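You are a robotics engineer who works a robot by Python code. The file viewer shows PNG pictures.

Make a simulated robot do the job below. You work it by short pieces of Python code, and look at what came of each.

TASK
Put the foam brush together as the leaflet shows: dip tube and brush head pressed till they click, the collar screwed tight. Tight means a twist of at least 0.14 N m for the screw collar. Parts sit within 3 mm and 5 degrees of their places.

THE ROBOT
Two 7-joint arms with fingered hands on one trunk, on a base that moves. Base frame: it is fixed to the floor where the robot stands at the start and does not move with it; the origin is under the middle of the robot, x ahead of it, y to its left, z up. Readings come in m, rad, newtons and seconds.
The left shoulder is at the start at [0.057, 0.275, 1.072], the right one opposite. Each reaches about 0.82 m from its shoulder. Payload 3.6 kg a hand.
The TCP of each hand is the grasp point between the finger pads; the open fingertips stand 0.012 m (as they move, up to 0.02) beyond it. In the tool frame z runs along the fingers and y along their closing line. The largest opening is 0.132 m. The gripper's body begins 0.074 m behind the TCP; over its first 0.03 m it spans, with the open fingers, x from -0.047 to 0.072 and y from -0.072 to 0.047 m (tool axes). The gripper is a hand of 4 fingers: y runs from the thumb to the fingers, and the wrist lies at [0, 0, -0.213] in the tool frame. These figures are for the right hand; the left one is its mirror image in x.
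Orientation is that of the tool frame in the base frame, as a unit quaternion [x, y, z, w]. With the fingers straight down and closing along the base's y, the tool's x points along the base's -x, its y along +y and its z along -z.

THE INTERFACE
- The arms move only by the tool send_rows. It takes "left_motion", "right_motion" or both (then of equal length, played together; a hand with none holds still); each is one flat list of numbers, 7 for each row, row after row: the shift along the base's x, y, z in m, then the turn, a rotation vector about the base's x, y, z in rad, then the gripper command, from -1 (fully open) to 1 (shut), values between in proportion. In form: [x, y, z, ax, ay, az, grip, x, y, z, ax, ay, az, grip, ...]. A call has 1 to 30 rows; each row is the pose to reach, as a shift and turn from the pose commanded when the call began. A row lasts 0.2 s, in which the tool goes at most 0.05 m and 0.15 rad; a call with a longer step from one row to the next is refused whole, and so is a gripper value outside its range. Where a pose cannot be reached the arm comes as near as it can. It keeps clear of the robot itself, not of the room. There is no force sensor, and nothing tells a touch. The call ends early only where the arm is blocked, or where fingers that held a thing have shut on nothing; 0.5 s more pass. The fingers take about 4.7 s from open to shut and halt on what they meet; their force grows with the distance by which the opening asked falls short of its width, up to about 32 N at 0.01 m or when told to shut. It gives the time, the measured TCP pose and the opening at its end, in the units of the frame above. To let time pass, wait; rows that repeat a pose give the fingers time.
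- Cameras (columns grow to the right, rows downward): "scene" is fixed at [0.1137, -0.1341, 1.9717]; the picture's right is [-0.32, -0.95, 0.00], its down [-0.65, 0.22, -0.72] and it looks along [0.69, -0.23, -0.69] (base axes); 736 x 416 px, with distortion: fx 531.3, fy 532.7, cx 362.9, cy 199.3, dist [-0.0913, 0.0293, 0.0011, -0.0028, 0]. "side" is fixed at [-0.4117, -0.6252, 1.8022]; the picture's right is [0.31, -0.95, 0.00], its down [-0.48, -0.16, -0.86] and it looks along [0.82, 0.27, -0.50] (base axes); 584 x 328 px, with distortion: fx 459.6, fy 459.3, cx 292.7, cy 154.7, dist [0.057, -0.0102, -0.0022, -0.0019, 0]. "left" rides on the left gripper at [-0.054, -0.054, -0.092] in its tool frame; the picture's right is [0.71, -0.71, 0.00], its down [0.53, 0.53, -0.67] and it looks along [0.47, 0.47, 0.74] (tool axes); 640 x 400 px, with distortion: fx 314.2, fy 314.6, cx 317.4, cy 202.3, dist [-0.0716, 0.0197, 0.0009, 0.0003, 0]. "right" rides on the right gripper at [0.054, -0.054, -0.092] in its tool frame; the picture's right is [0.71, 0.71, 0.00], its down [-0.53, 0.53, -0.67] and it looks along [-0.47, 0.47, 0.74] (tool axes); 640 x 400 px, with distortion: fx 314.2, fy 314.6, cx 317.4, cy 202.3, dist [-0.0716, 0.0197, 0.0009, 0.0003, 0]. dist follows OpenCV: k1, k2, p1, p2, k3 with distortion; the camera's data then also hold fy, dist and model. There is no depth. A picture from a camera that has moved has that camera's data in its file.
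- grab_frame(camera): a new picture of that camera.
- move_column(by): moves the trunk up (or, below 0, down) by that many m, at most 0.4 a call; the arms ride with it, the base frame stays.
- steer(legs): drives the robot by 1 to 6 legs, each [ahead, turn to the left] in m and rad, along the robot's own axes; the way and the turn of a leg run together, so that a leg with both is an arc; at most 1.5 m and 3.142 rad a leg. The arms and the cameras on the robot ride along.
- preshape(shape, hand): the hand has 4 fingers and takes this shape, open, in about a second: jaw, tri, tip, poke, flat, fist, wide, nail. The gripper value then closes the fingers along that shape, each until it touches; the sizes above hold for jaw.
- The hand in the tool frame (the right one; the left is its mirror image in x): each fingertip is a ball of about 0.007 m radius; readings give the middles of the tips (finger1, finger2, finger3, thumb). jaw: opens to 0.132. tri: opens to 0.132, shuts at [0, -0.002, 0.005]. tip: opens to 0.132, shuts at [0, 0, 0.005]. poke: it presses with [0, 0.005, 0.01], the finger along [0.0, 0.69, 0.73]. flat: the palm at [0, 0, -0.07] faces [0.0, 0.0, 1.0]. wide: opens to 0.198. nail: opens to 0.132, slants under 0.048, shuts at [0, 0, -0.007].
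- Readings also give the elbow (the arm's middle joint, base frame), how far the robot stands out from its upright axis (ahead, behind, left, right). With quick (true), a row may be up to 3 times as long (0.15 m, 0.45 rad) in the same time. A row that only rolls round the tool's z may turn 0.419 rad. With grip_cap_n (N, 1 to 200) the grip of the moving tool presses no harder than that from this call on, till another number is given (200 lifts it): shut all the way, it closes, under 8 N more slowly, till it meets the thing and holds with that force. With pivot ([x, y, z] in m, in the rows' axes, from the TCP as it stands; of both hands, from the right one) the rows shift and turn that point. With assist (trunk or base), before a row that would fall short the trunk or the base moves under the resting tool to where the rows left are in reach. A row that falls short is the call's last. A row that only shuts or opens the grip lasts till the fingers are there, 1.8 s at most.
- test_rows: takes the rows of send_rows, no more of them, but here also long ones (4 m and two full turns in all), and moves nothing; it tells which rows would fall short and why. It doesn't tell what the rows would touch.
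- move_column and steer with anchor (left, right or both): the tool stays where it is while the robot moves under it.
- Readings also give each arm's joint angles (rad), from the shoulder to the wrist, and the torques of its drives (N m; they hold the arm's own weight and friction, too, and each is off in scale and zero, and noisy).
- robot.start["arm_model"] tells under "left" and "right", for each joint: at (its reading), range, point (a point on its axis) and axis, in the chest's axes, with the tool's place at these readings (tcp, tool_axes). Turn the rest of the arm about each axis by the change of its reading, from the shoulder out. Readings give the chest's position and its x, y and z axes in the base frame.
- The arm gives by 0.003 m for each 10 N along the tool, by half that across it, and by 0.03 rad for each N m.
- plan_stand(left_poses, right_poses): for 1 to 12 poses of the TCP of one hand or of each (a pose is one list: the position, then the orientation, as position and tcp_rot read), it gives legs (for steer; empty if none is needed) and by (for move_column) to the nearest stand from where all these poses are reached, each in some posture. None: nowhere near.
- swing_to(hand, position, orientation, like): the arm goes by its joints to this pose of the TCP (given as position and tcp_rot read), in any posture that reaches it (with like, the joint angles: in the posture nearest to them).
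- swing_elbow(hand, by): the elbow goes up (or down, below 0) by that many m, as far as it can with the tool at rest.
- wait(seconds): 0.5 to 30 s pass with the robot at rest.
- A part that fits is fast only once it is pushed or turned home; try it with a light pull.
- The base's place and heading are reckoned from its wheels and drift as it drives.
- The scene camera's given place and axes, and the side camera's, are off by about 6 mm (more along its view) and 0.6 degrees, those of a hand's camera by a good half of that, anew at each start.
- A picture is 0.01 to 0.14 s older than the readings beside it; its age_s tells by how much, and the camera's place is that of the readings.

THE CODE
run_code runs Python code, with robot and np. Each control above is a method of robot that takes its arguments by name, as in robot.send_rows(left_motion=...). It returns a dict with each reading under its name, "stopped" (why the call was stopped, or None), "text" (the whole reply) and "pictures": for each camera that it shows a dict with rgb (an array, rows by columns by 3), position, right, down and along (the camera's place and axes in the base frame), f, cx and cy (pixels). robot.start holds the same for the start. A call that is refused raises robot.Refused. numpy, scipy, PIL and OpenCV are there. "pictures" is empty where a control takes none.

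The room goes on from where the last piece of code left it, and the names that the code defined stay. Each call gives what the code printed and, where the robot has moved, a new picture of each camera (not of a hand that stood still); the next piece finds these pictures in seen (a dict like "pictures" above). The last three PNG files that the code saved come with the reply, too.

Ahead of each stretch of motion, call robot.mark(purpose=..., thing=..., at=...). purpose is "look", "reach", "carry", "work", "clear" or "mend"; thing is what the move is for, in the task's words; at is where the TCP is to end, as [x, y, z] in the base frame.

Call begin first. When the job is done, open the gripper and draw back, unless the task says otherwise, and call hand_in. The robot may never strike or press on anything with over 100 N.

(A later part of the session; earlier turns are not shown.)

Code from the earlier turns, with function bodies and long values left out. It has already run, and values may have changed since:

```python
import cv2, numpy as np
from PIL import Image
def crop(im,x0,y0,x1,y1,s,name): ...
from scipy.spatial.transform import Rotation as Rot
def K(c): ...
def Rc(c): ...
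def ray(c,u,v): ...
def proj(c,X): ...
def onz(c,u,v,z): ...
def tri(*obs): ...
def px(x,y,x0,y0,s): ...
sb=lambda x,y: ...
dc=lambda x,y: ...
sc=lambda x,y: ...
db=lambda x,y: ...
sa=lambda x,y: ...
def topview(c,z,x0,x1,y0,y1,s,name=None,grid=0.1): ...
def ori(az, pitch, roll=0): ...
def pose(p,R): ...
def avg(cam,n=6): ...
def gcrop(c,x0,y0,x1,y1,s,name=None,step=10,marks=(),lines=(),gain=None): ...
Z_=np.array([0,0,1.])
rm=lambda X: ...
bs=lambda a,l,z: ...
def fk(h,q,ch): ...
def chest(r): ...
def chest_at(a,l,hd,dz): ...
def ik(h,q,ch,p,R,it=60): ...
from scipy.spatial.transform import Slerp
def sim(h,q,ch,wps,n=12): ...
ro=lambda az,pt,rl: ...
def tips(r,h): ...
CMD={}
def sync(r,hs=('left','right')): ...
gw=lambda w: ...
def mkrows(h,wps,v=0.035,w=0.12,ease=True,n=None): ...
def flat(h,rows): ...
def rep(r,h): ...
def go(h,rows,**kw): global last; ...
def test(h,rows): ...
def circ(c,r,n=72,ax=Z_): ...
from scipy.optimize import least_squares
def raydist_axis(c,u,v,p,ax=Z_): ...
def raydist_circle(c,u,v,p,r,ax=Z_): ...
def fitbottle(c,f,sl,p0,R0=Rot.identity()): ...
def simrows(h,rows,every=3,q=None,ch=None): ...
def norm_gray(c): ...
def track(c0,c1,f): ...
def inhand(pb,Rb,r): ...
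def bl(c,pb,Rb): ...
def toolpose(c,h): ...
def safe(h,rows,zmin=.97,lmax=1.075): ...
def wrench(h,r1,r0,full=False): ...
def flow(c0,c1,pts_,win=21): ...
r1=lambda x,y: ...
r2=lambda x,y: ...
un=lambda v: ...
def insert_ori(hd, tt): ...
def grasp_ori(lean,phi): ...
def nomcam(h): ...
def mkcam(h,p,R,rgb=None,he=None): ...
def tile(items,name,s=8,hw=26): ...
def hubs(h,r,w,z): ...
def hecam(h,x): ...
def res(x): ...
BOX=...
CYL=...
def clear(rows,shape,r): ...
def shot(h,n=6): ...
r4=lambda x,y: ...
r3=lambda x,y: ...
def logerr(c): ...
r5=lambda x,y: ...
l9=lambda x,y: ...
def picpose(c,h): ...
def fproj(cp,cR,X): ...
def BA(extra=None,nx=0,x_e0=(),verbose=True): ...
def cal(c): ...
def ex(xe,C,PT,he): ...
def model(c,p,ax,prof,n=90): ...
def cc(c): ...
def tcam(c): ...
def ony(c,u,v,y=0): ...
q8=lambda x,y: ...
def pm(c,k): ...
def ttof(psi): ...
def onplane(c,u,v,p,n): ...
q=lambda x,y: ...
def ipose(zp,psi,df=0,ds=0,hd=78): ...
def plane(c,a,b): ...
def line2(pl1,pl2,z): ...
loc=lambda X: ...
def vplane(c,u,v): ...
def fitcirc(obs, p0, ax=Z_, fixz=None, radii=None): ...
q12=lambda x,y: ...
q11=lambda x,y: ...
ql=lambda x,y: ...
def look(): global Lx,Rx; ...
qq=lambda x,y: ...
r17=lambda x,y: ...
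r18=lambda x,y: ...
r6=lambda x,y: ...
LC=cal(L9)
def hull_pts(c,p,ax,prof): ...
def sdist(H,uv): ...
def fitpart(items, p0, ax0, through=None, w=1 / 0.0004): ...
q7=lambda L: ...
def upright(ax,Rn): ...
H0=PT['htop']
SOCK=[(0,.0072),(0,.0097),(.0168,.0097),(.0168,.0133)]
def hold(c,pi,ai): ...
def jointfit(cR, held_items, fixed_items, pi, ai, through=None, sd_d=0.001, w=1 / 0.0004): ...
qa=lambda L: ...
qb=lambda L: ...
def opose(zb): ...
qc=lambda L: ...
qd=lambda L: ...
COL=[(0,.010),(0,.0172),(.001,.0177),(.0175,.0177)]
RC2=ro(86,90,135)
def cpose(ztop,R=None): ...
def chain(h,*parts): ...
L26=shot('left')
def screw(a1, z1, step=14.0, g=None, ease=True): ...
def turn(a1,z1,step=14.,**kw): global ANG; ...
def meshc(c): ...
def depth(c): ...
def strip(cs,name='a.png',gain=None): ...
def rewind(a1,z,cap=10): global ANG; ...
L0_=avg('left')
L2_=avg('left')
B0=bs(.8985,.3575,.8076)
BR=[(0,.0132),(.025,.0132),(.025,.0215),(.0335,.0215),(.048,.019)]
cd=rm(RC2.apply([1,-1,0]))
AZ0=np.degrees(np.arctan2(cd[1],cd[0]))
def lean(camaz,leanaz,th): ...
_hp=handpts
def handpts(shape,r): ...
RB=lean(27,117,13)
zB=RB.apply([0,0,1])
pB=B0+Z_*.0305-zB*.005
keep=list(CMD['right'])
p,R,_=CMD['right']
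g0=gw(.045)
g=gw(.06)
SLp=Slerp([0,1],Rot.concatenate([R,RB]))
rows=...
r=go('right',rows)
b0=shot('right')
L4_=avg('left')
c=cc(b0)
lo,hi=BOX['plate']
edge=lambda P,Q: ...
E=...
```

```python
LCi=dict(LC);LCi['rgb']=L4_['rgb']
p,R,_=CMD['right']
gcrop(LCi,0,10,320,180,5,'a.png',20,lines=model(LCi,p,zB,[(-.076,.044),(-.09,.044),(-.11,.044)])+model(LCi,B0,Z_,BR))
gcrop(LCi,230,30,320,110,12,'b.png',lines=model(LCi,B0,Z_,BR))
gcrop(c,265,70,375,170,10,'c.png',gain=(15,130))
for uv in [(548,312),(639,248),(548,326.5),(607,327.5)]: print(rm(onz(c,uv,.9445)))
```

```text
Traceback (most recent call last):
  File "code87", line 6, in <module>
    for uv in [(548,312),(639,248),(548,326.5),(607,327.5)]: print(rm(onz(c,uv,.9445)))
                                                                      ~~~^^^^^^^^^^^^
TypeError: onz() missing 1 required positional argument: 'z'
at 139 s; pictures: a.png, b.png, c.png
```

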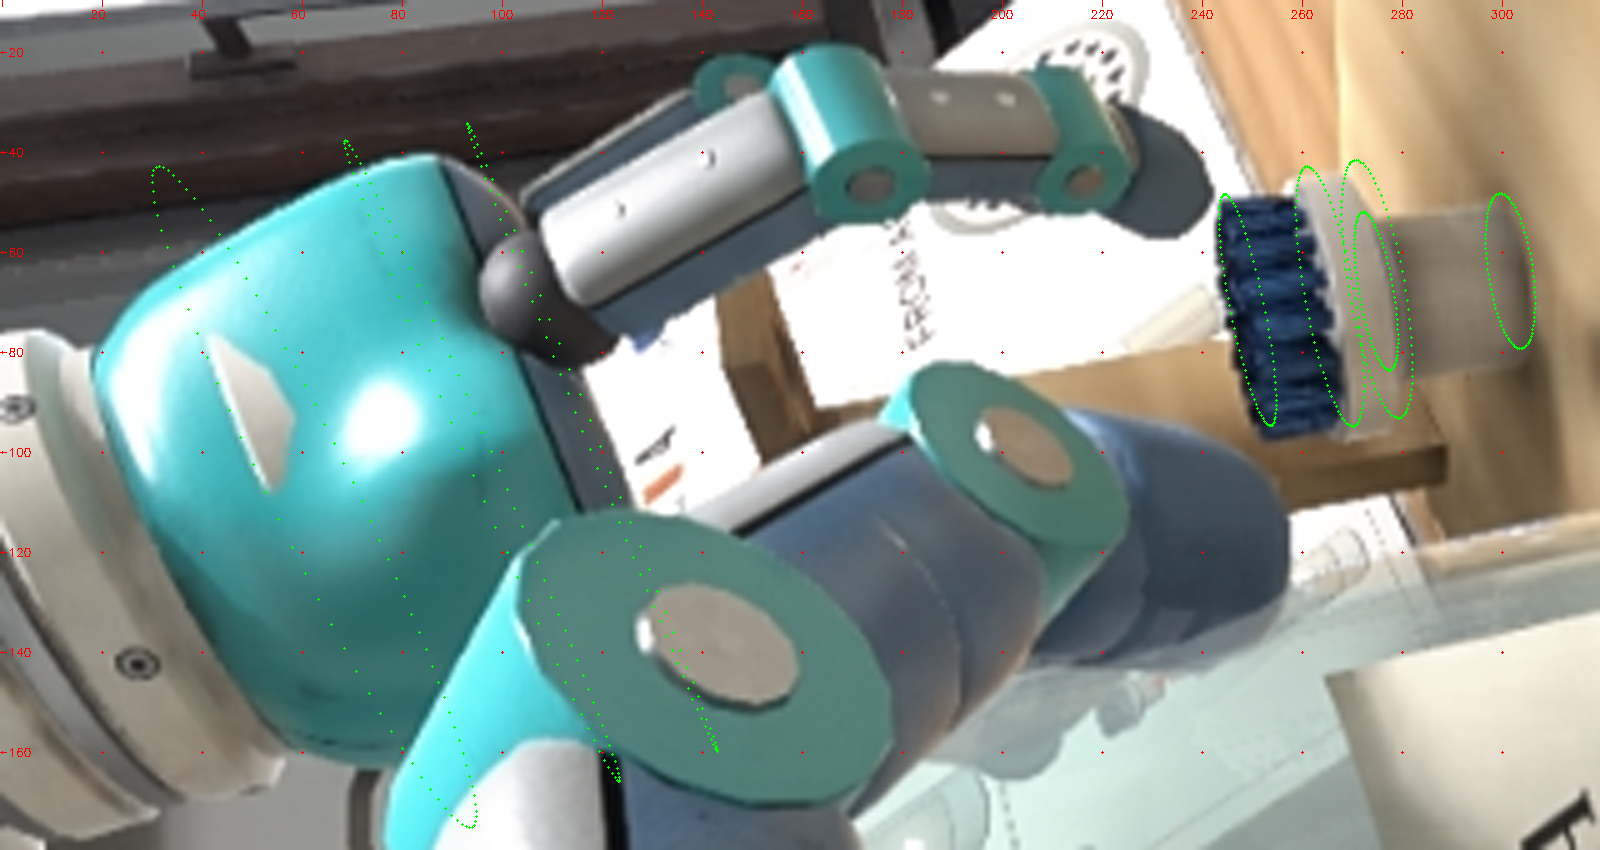

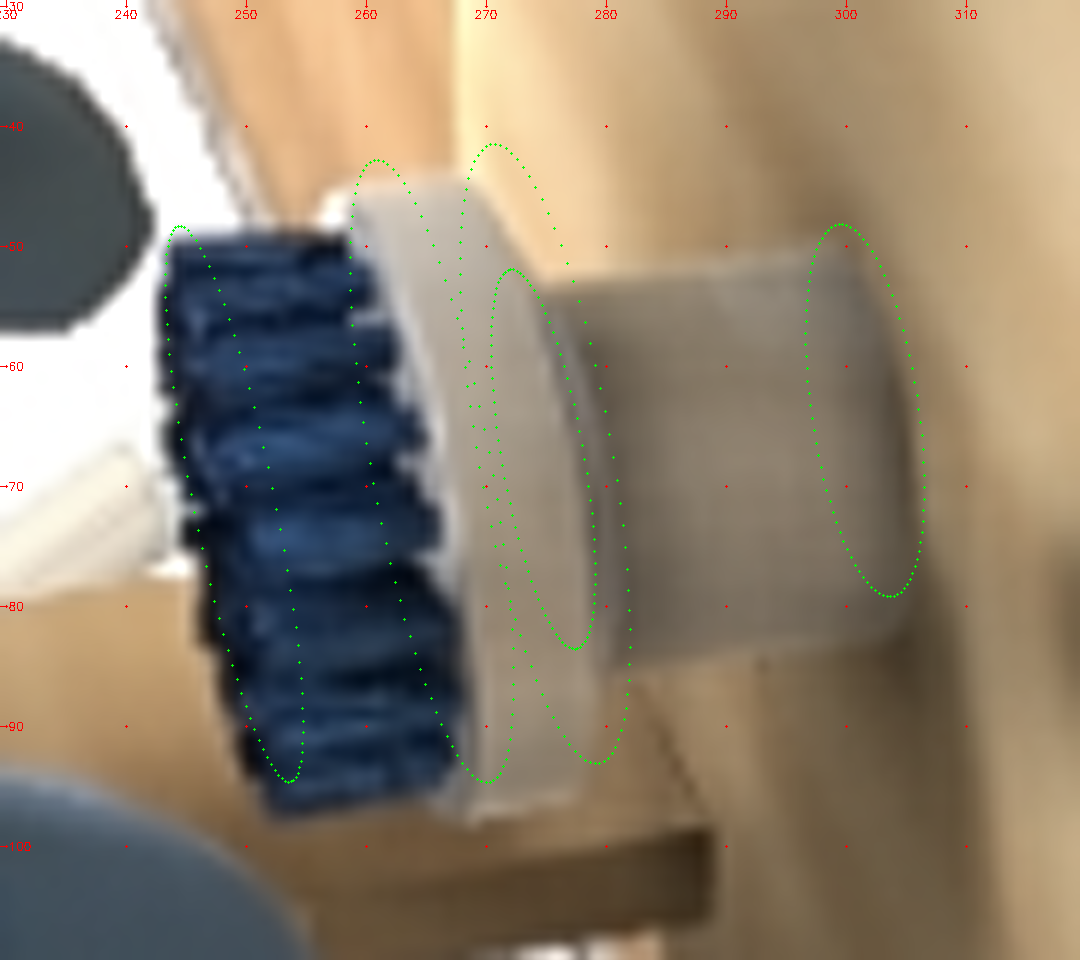

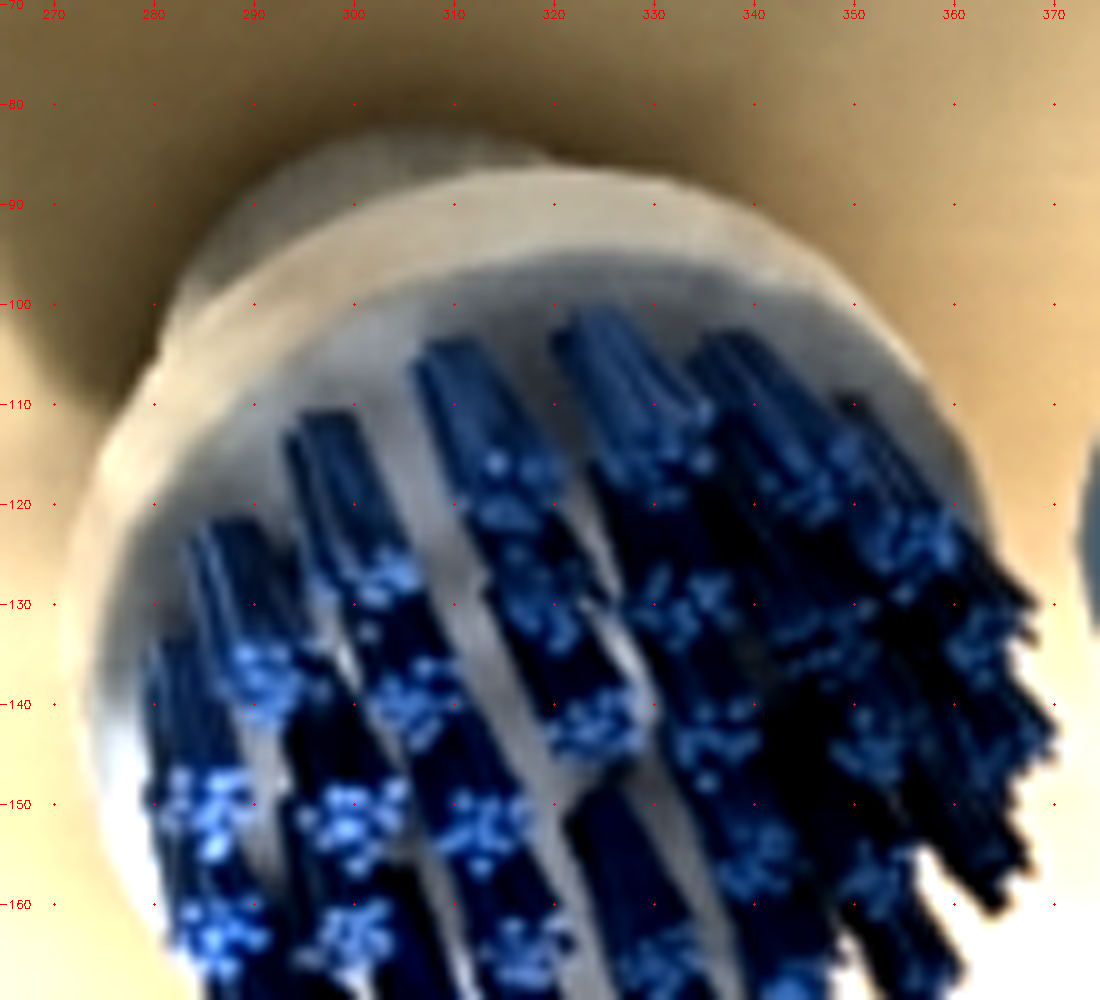

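```python
for uv in [(548,312),(639,248),(548,326.5),(607,327.5)]: print(rm(onz(c,*uv,.9445)))
stemR=[(281.5,100),(290,88.3),(300,83.3),(310,82.6),(317,84.5)]
discR=[(320,86.2),(330,87),(340,90.5),(350,98),(358.5,110),(363.3,120),(276.5,110),(272,120),(270.3,130),(271,140),(274,150),(278.5,160),(300,90.5),(290,96.3)]
stemL=[(280,52.6),(290,51.3),(297,50.3),(283,84.8),(295,83.2),(302,82.3),(305.7,70),(303.8,60)]
discL=[(260,44.8),(266,44.2),(270,97.3),(276,96),(275.2,60),(277.7,70),(279.2,80),(279.2,90),(256.2,48)]
def res(x):
    p=B0+np.r_[x[:2],0];rs,rd,h0,h1=x[2:6];o=[]
    for cam,a,b,dz in((c,stemR,discR,x[6:9]),(LC,stemL,discL,np.zeros(3))):
        H=hull_pts(cam,p-dz,Z_,[(0,rs),(h0,rs)]);o+=[sdist(H,u)/.4 for u in a]
        H=hull_pts(cam,p-dz,Z_,[(h0,rd),(h1,rd)]);o+=[sdist(H,u)/.4 for u in b]
    return np.r_[o,x[6:9]/.001]
s=least_squares(res,[0,0,.0135,.0218,.0265,.0355,0,0,0],jac=lambda x:np.array([(res(x+d*5e-5)-res(x-d*5e-5))/1e-4 for d in np.eye(9)]).T,x_scale=.001)
print(np.std(s.fun),rm(B0+np.r_[s.x[:2],0]),s.x[2:6],rm(s.x[6:9]))
xb=s.x
```

```text
[0.9186 0.326  0.9445]
[0.9435 0.3262 0.9445]
[0.9119 0.315  0.9445]
[0.9124 0.2742 0.9445]
0.745006831260529 [0.9014 0.3566 0.8076] [0.0137 0.022  0.0274 0.0358] [ 0.0018 -0.0014 -0.0009]
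at 139 s; pictures: none, as the robot has not moved
```

```python
BOX['plate']=((.912,.274,.934),(.972,.327,.9445));BOX['post']=((.96,.274,.8),(.972,.327,.9445))
BR=[(0,.0137),(.0274,.0137),(.0274,.022),(.0358,.022),(.049,.0195)]
Bc=B0+np.r_[xb[:2],0]-xb[6:9]*[1,1,.6]
CYL['brush']=[tuple(rm(Bc)[:2]),.022,.81,.857]
RB=lean(27,117,10);zB=RB.apply([0,0,1]);pB=Bc+Z_*.0316-RB.apply([.0003,.0002,.005])
rows=mkrows('right',[(pB+Z_*.018+bs(-.0006,.0012,0),RB,g),(pB,RB,g)],v=.008)
clear(rows,'jaw',.037)
r=go('right',rows);rb0=r
b1=shot('right');L5_=avg('left');c=cc(b1)
LCi['rgb']=L5_['rgb']
gcrop(c,180,70,460,290,5,'a.png',20,lines=model(c,Bc,Z_,BR))
gcrop(LCi,40,0,340,160,5,'b.png',20)
```

```text
clear mm {'plate': (5.4, 4, 114), 'post': (14.5, 5, 11), 'board': (20.5, 6, 48), 'table': (26.1, 6, 48), 'brush': (7.0, 3, 0)}
right t 141.2 stop None pos [0.8978 0.3582 0.8448] err mm [-1.3 -0.9  0.2] rot err [ 0.05 -0.08  0.1 ] w 0.0588 
   q [1.531, 0.431, -1.604, 1.328, -1.662, 1.333, -0.152] elbow [0.724 0.167 1.149] chest [0.408 0.502 1.149]
  !! ["right joints allow a turn about the tool's z of: [3.142, -2.793]"]
at 141 s; pictures: scene, right, side, a.png, b.png
```

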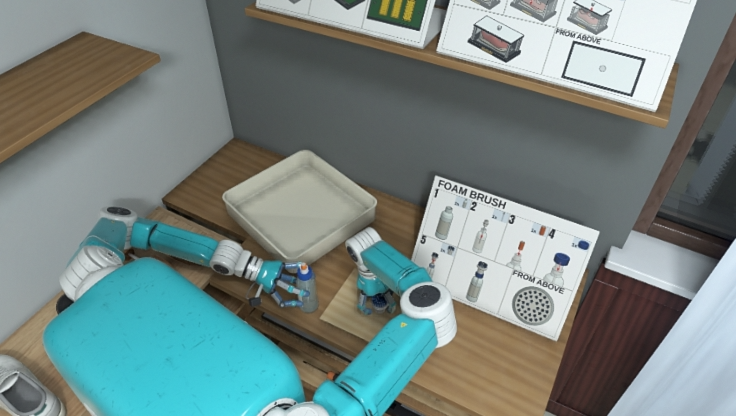

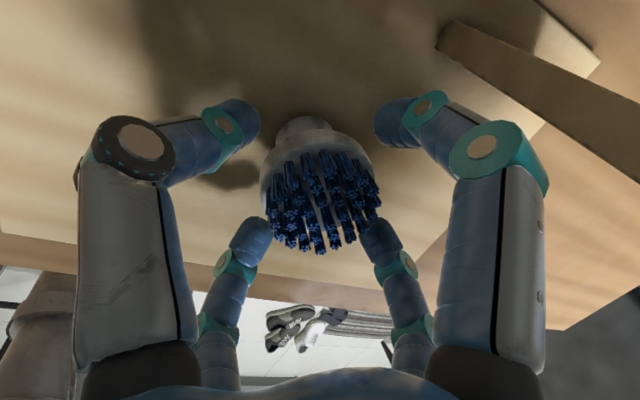

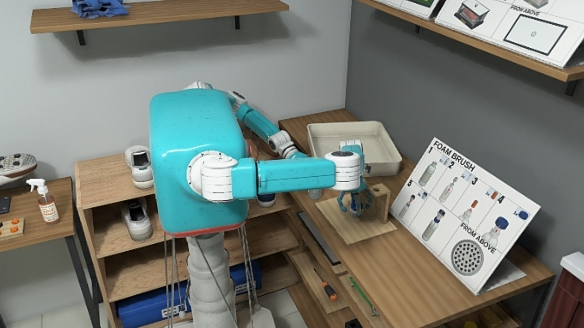

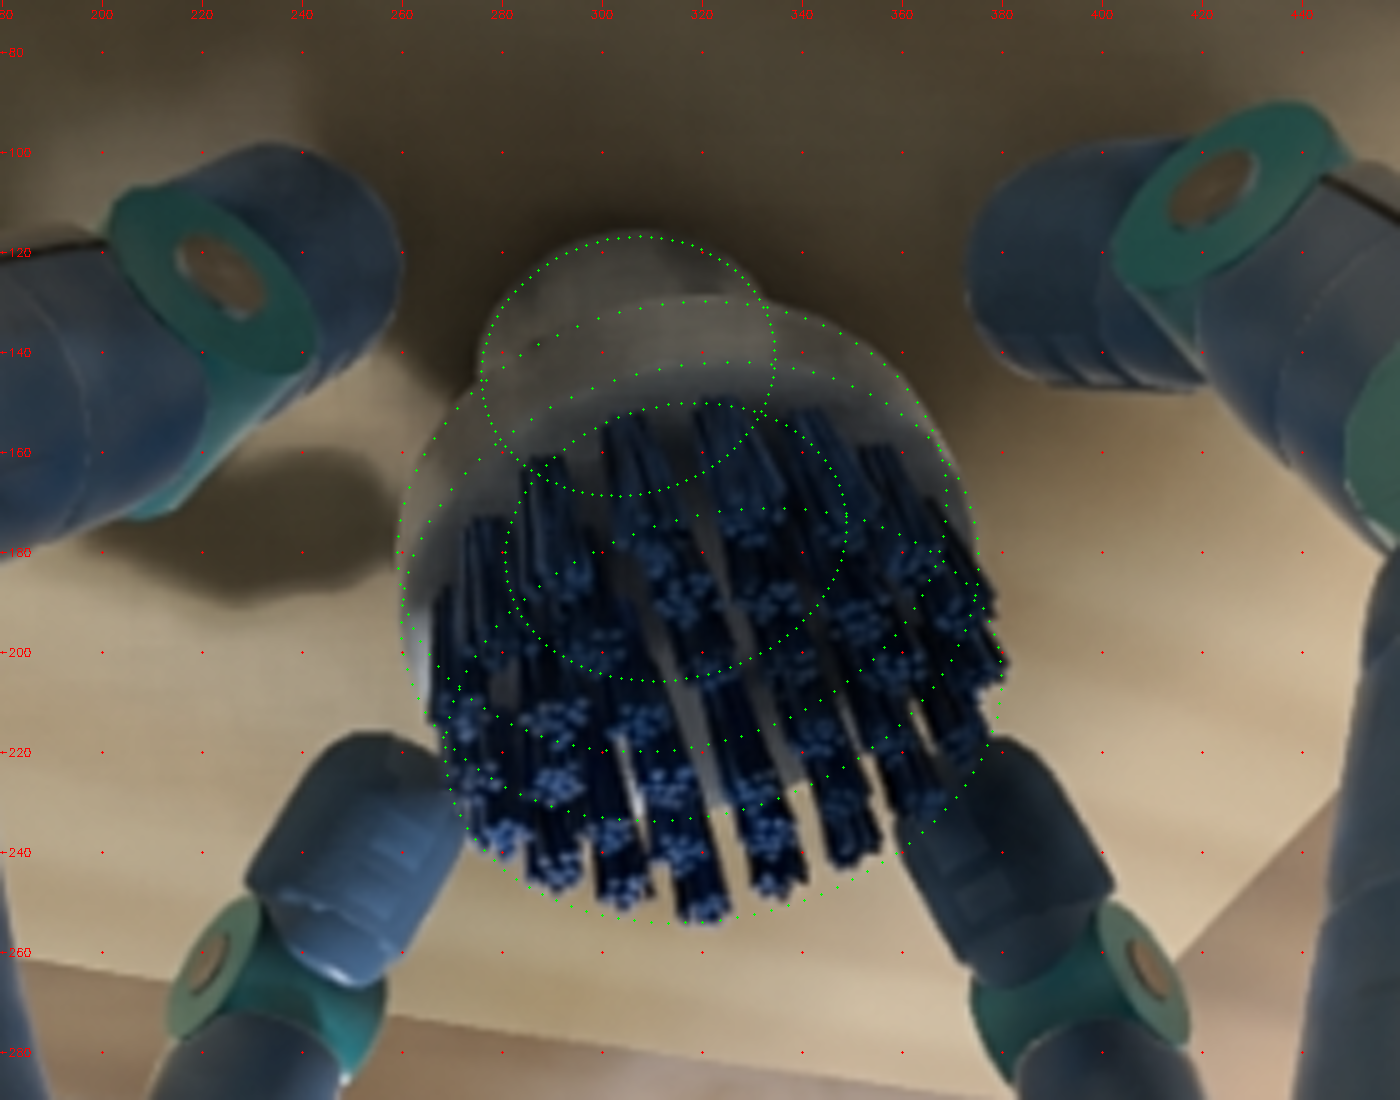

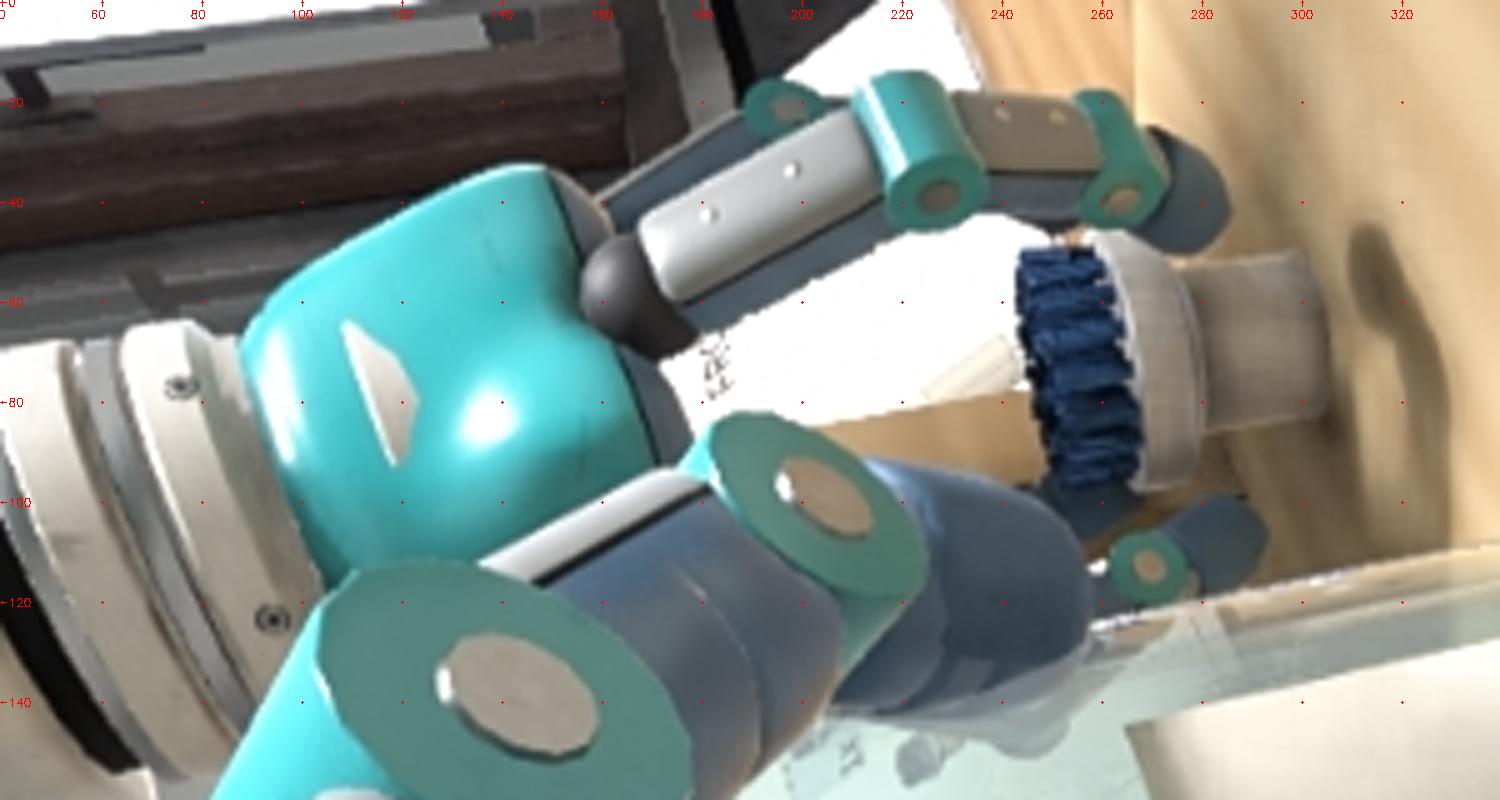

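```python
r=go('right',[(pB,RB,1.0)],grip_cap_n=22);print(r['right_fingertips']);wrench('right',r,rb0)
b2=shot('right');L6_=avg('left');c=cc(b2)
LCi['rgb']=L6_['rgb']
gcrop(c,220,90,420,280,6,'a.png',20,lines=model(c,Bc,Z_,BR),gain=(0,170))
gcrop(LCi,200,10,340,130,9,'b.png',10,lines=model(LCi,B0+np.r_[xb[:2],0],Z_,BR))
```

```text
right t 142.9 stop None pos [0.8975 0.3584 0.8446] err mm [-1.5 -0.7  0. ] rot err [0.13 0.06 0.09] w 0.0368 
   q [1.531, 0.431, -1.604, 1.328, -1.662, 1.333, -0.152] elbow [0.724 0.167 1.149] chest [0.408 0.502 1.149]
  !! ["right joints allow a turn about the tool's z of: [3.142, -2.793]"]
[[0.0246, -0.0005, 0.0054], [0.0001, 0.0271, 0.0049], [-0.0248, -0.0005, 0.005], [0.0003, -0.0233, 0.0046]]
   dtau [ 0.16  0.33 -0.46  0.13 -0.03  0.1  -0.01] F on hand [0.1 0.6 0.1]
at 143 s; pictures: scene, right, side, a.png, b.png
```

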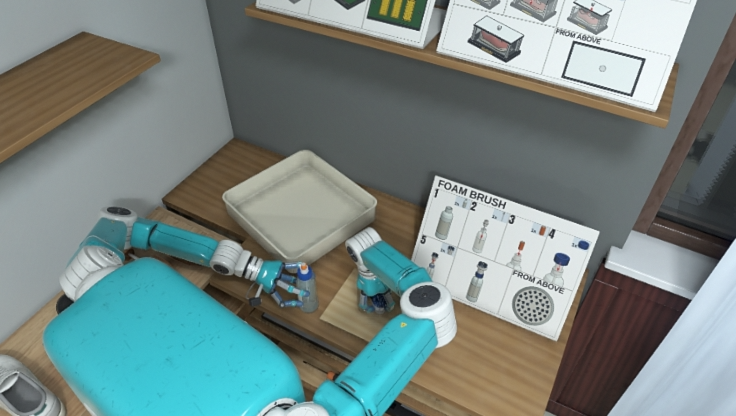

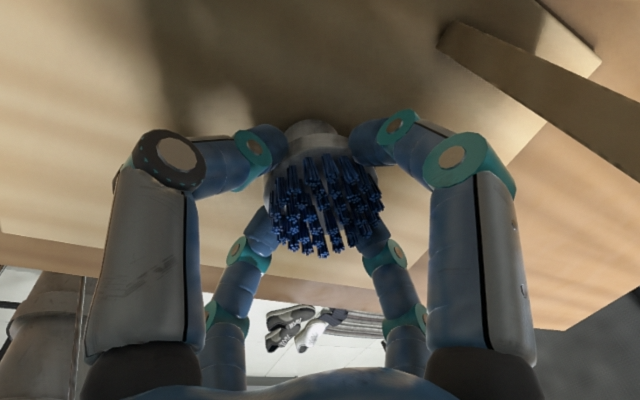

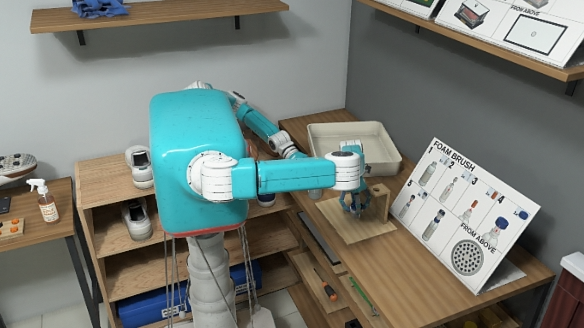

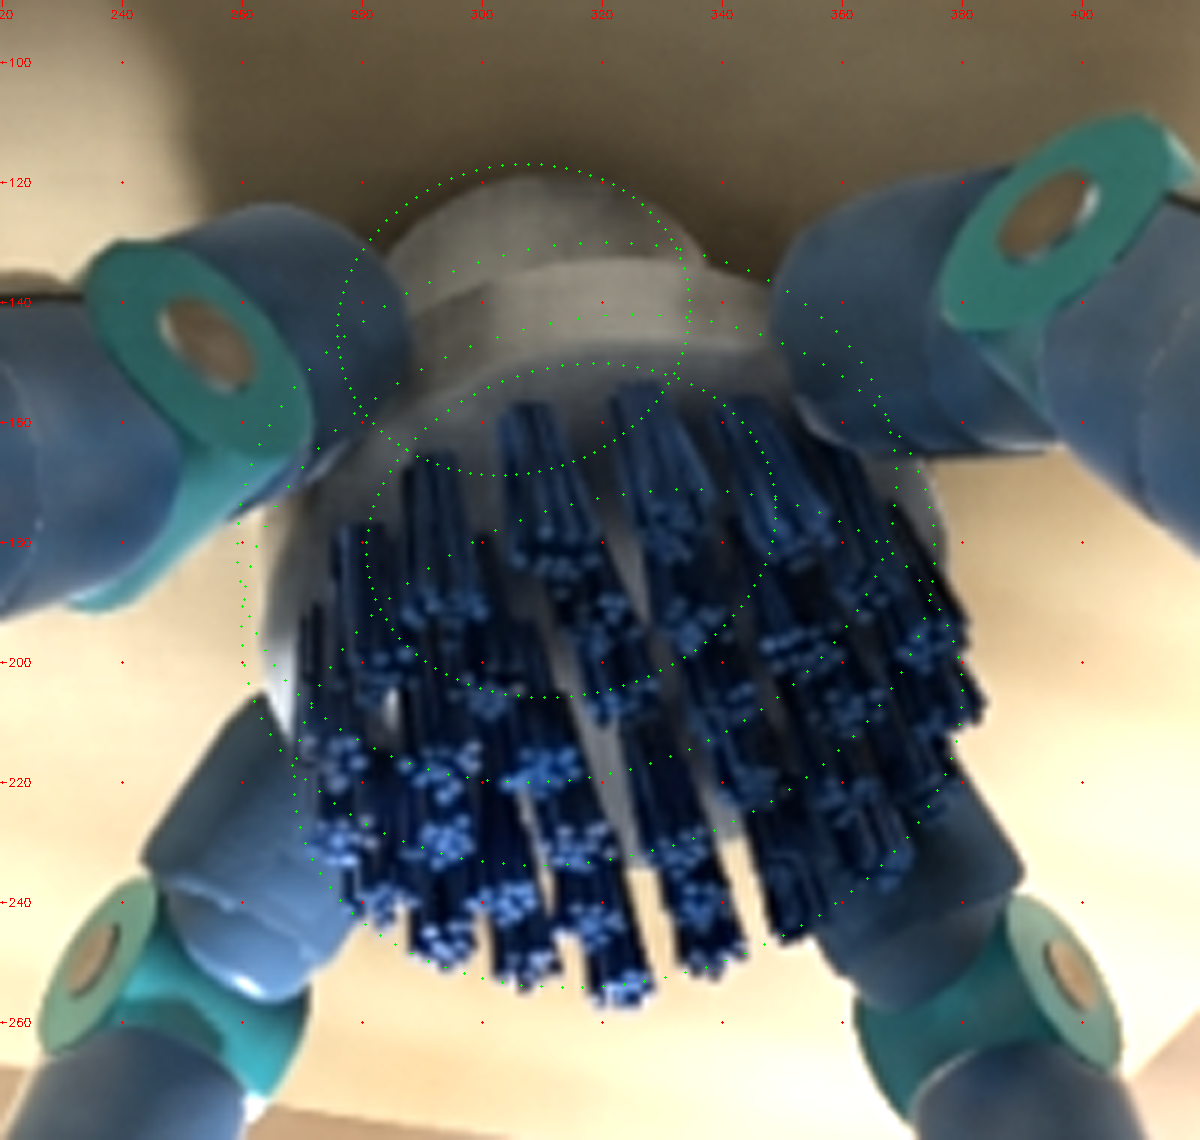

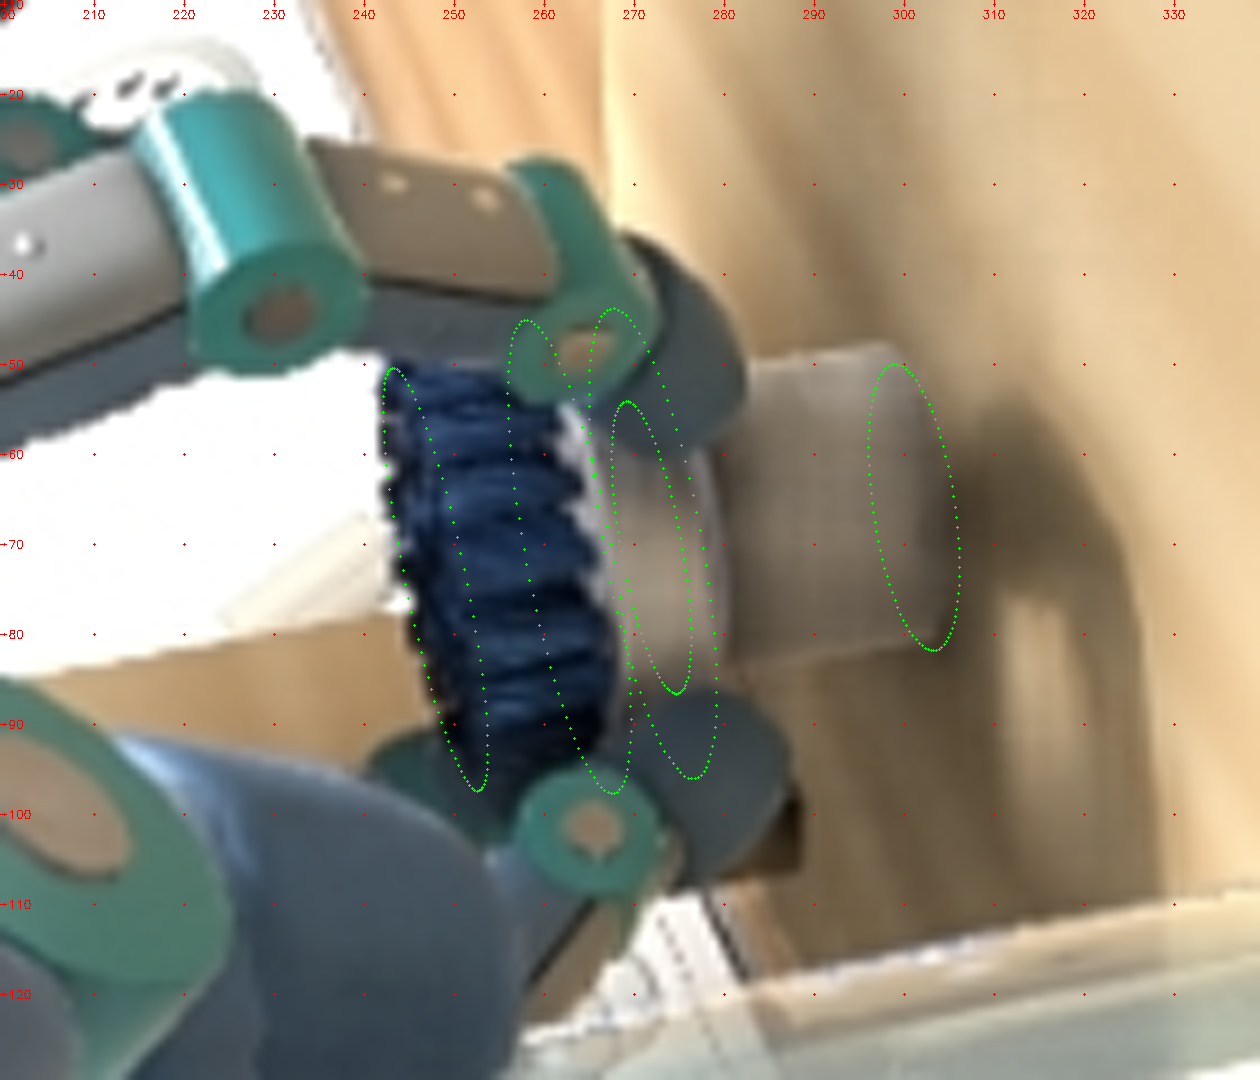

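```python
pin=RB.inv().apply(Bc-pB)+np.array([-.0002,.0016,0]);ain=RB.inv().apply(-Z_)
print(pin,ain)
def at_(z,R=None,dxy=np.zeros(3)):
    R=R or RB
    return np.r_[H0[:2],z]+dxy-R.apply(pin)
pH=at_(.978)
rows=mkrows('right',[(pB+bs(-.003,.007,.025),RB,1),(bs(.872,.415,.955),RB,1),(bs(.842,.48,1.02),RB,1),(pH+bs(.003,-.008,.008),RB,1),(pH,RB,1)],v=.022)
bk=CYL.pop('brush');clear(rows,'jaw',.026)
for p,R,_ in rows:
    q=rm(p+R.apply(pin));print(q.round(3),np.linalg.norm(q[:2]-rm(H0)[:2]).round(3))
robot.mark(purpose='carry',thing='brush head',at=[float(x) for x in at_(.95)])
r=go('right',rows);rh=r;print(r['right_fingertips'])
b3=shot('right');L7_=avg('left');c=cc(b3);LCi['rgb']=L7_['rgb']
p,R,_=CMD['right']
COLs=[(s_+.0142,r_) for s_,r_ in COL]
gcrop(c,245,60,395,210,7,'a.png',10,lines=model(c,p+R.apply(pin),-R.apply(ain),BR[:1]+BR[2:4])+model(c,H0,-Z_,SOCK[1:2]+COLs[1:]))
gcrop(c,245,60,395,210,7,'b.png',10)
gcrop(LCi,0,170,100,310,8,'c.png',10,lines=model(LCi,H0,-Z_,SOCK[1:2]+COLs[:2])+model(LCi,p+R.apply(pin),-R.apply(ain),BR[:1]))
```

```text
[-0.0038 -0.0021  0.0361] [-0.1228 -0.1228  0.9848]
clear mm {'plate': (6.9, 0, 114), 'post': (19.8, 0, 11), 'board': (29.2, 0, 48), 'table': (34.8, 0, 48), 'neck': (32.5, 14, 48), 'collar': (54.7, 14, 48)}
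[0.898 0.358 0.816] 0.186
[0.896 0.363 0.83 ] 0.182
[0.893 0.37  0.85 ] 0.173
[0.888 0.38  0.869] 0.163
[0.883 0.39  0.887] 0.151
[0.877 0.402 0.904] 0.138
[0.871 0.414 0.921] 0.124
[0.865 0.427 0.939] 0.11
[0.859 0.44  0.957] 0.095
[0.852 0.455 0.973] 0.079
[0.845 0.471 0.982] 0.061
[0.837 0.489 0.985] 0.042
[0.829 0.511 0.986] 0.019
[0.824 0.523 0.984] 0.005
[0.822 0.528 0.978] 0.0
right t 146.5 stop None pos [0.8228 0.5315 1.0131] err mm [ 0.4  0.6 -1.2] rot err [ 0.05 -0.08  0.1 ] w 0.0368 
   q [1.897, 0.147, -1.391, 1.248, -1.407, 1.618, 0.087] elbow [0.712 0.293 1.246] chest [0.408 0.502 1.149]
  !! ["right joints allow a turn about the tool's z of: [2.967, -2.967]"]
[[0.0246, -0.0005, 0.0054], [0.0001, 0.0271, 0.0049], [-0.0248, -0.0005, 0.005], [0.0003, -0.0233, 0.0046]]
at 147 s; pictures: scene, right, side, a.png, b.png, c.png
```

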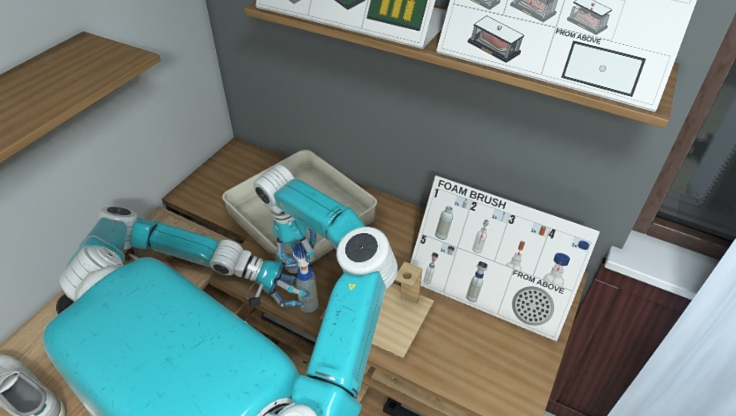

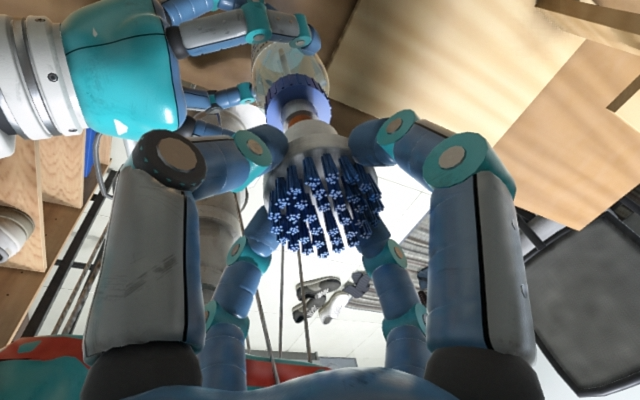

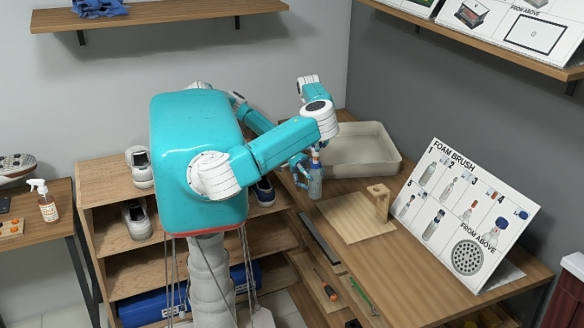

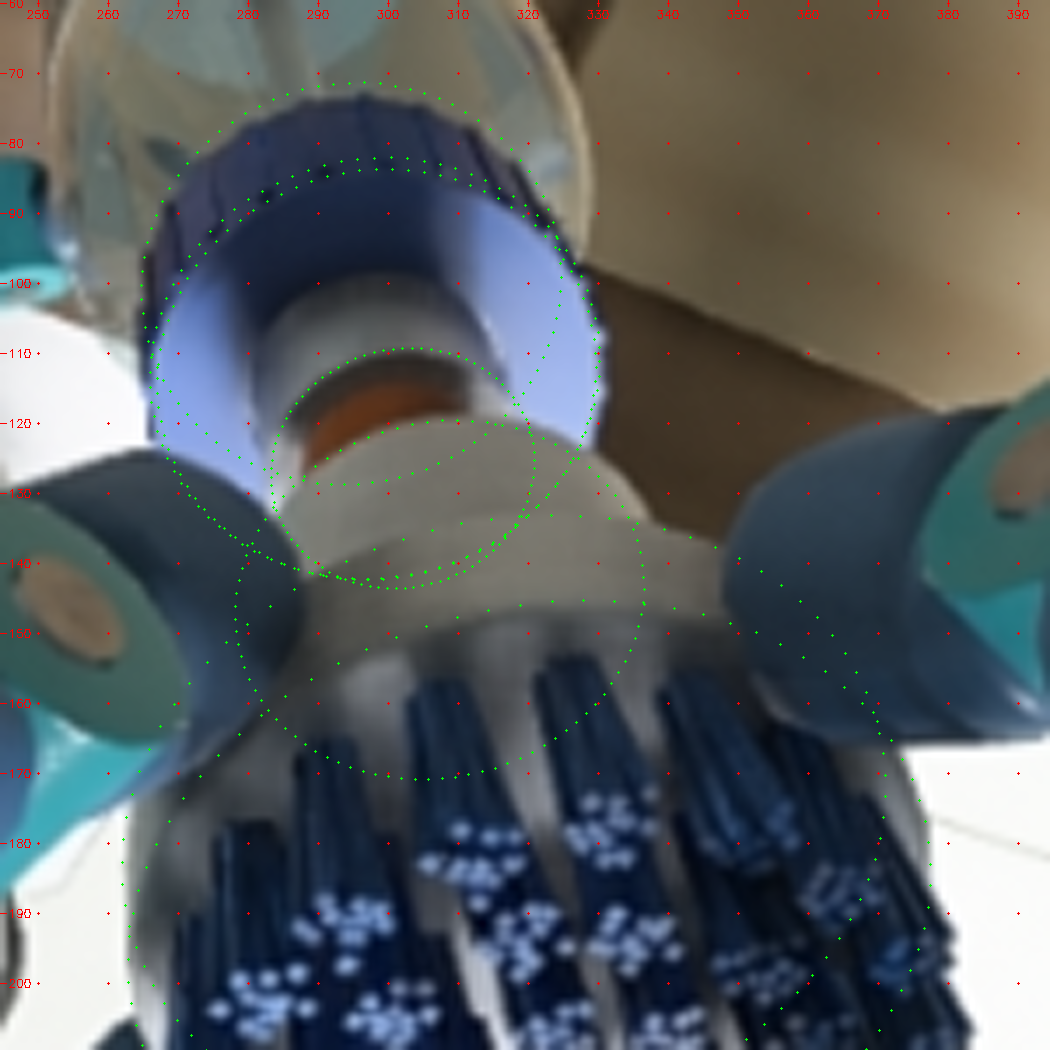

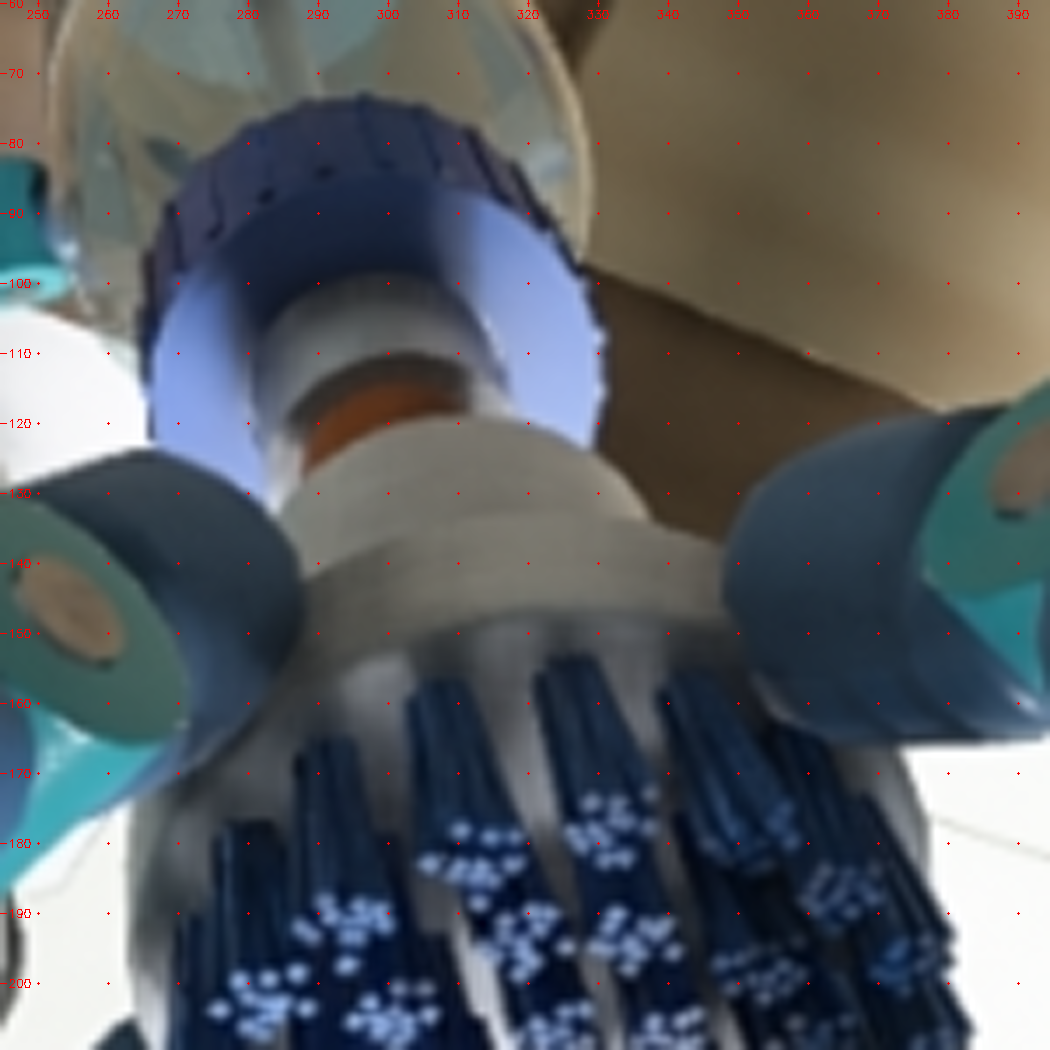

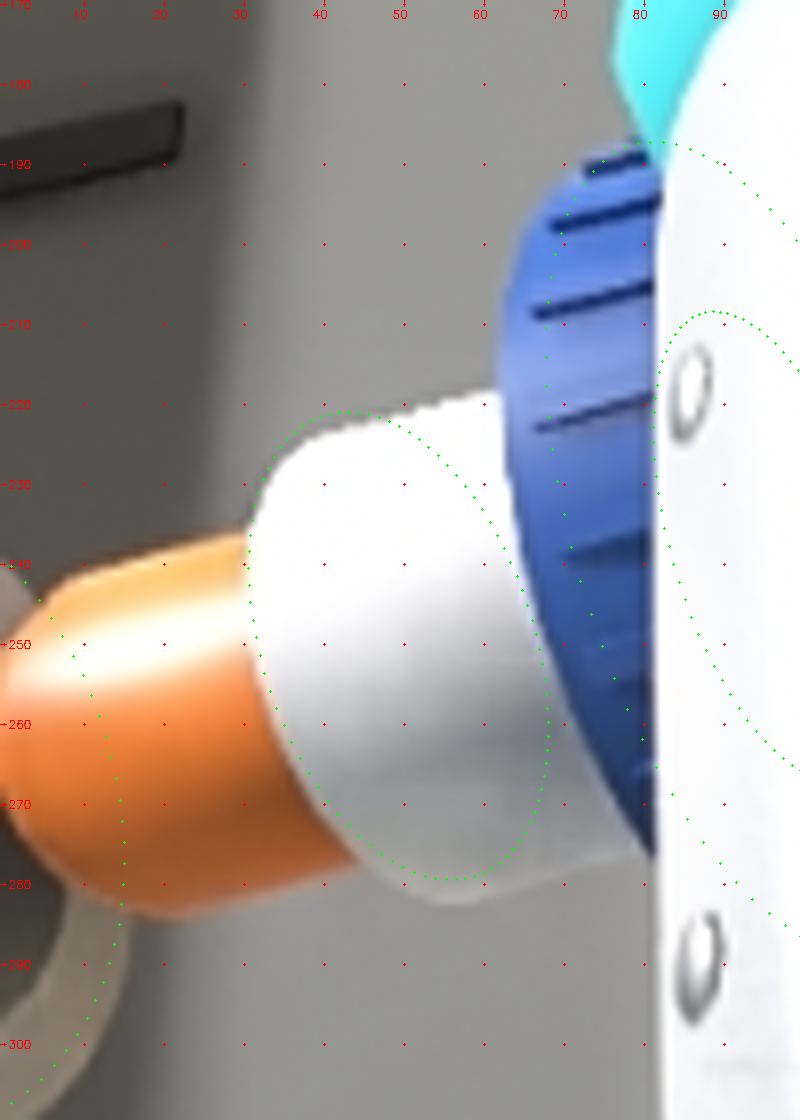

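```python
gcrop(LCi,0,225,70,320,11,'a.png',5,gain=(20,200))
gcrop(c,262,68,352,158,12,'b.png',5,gain=(20,200))
sd=avg('side');gcrop(sd,290,125,340,205,14,'c.png',5)
```

```text
at 147 s; pictures: a.png, b.png, c.png
```

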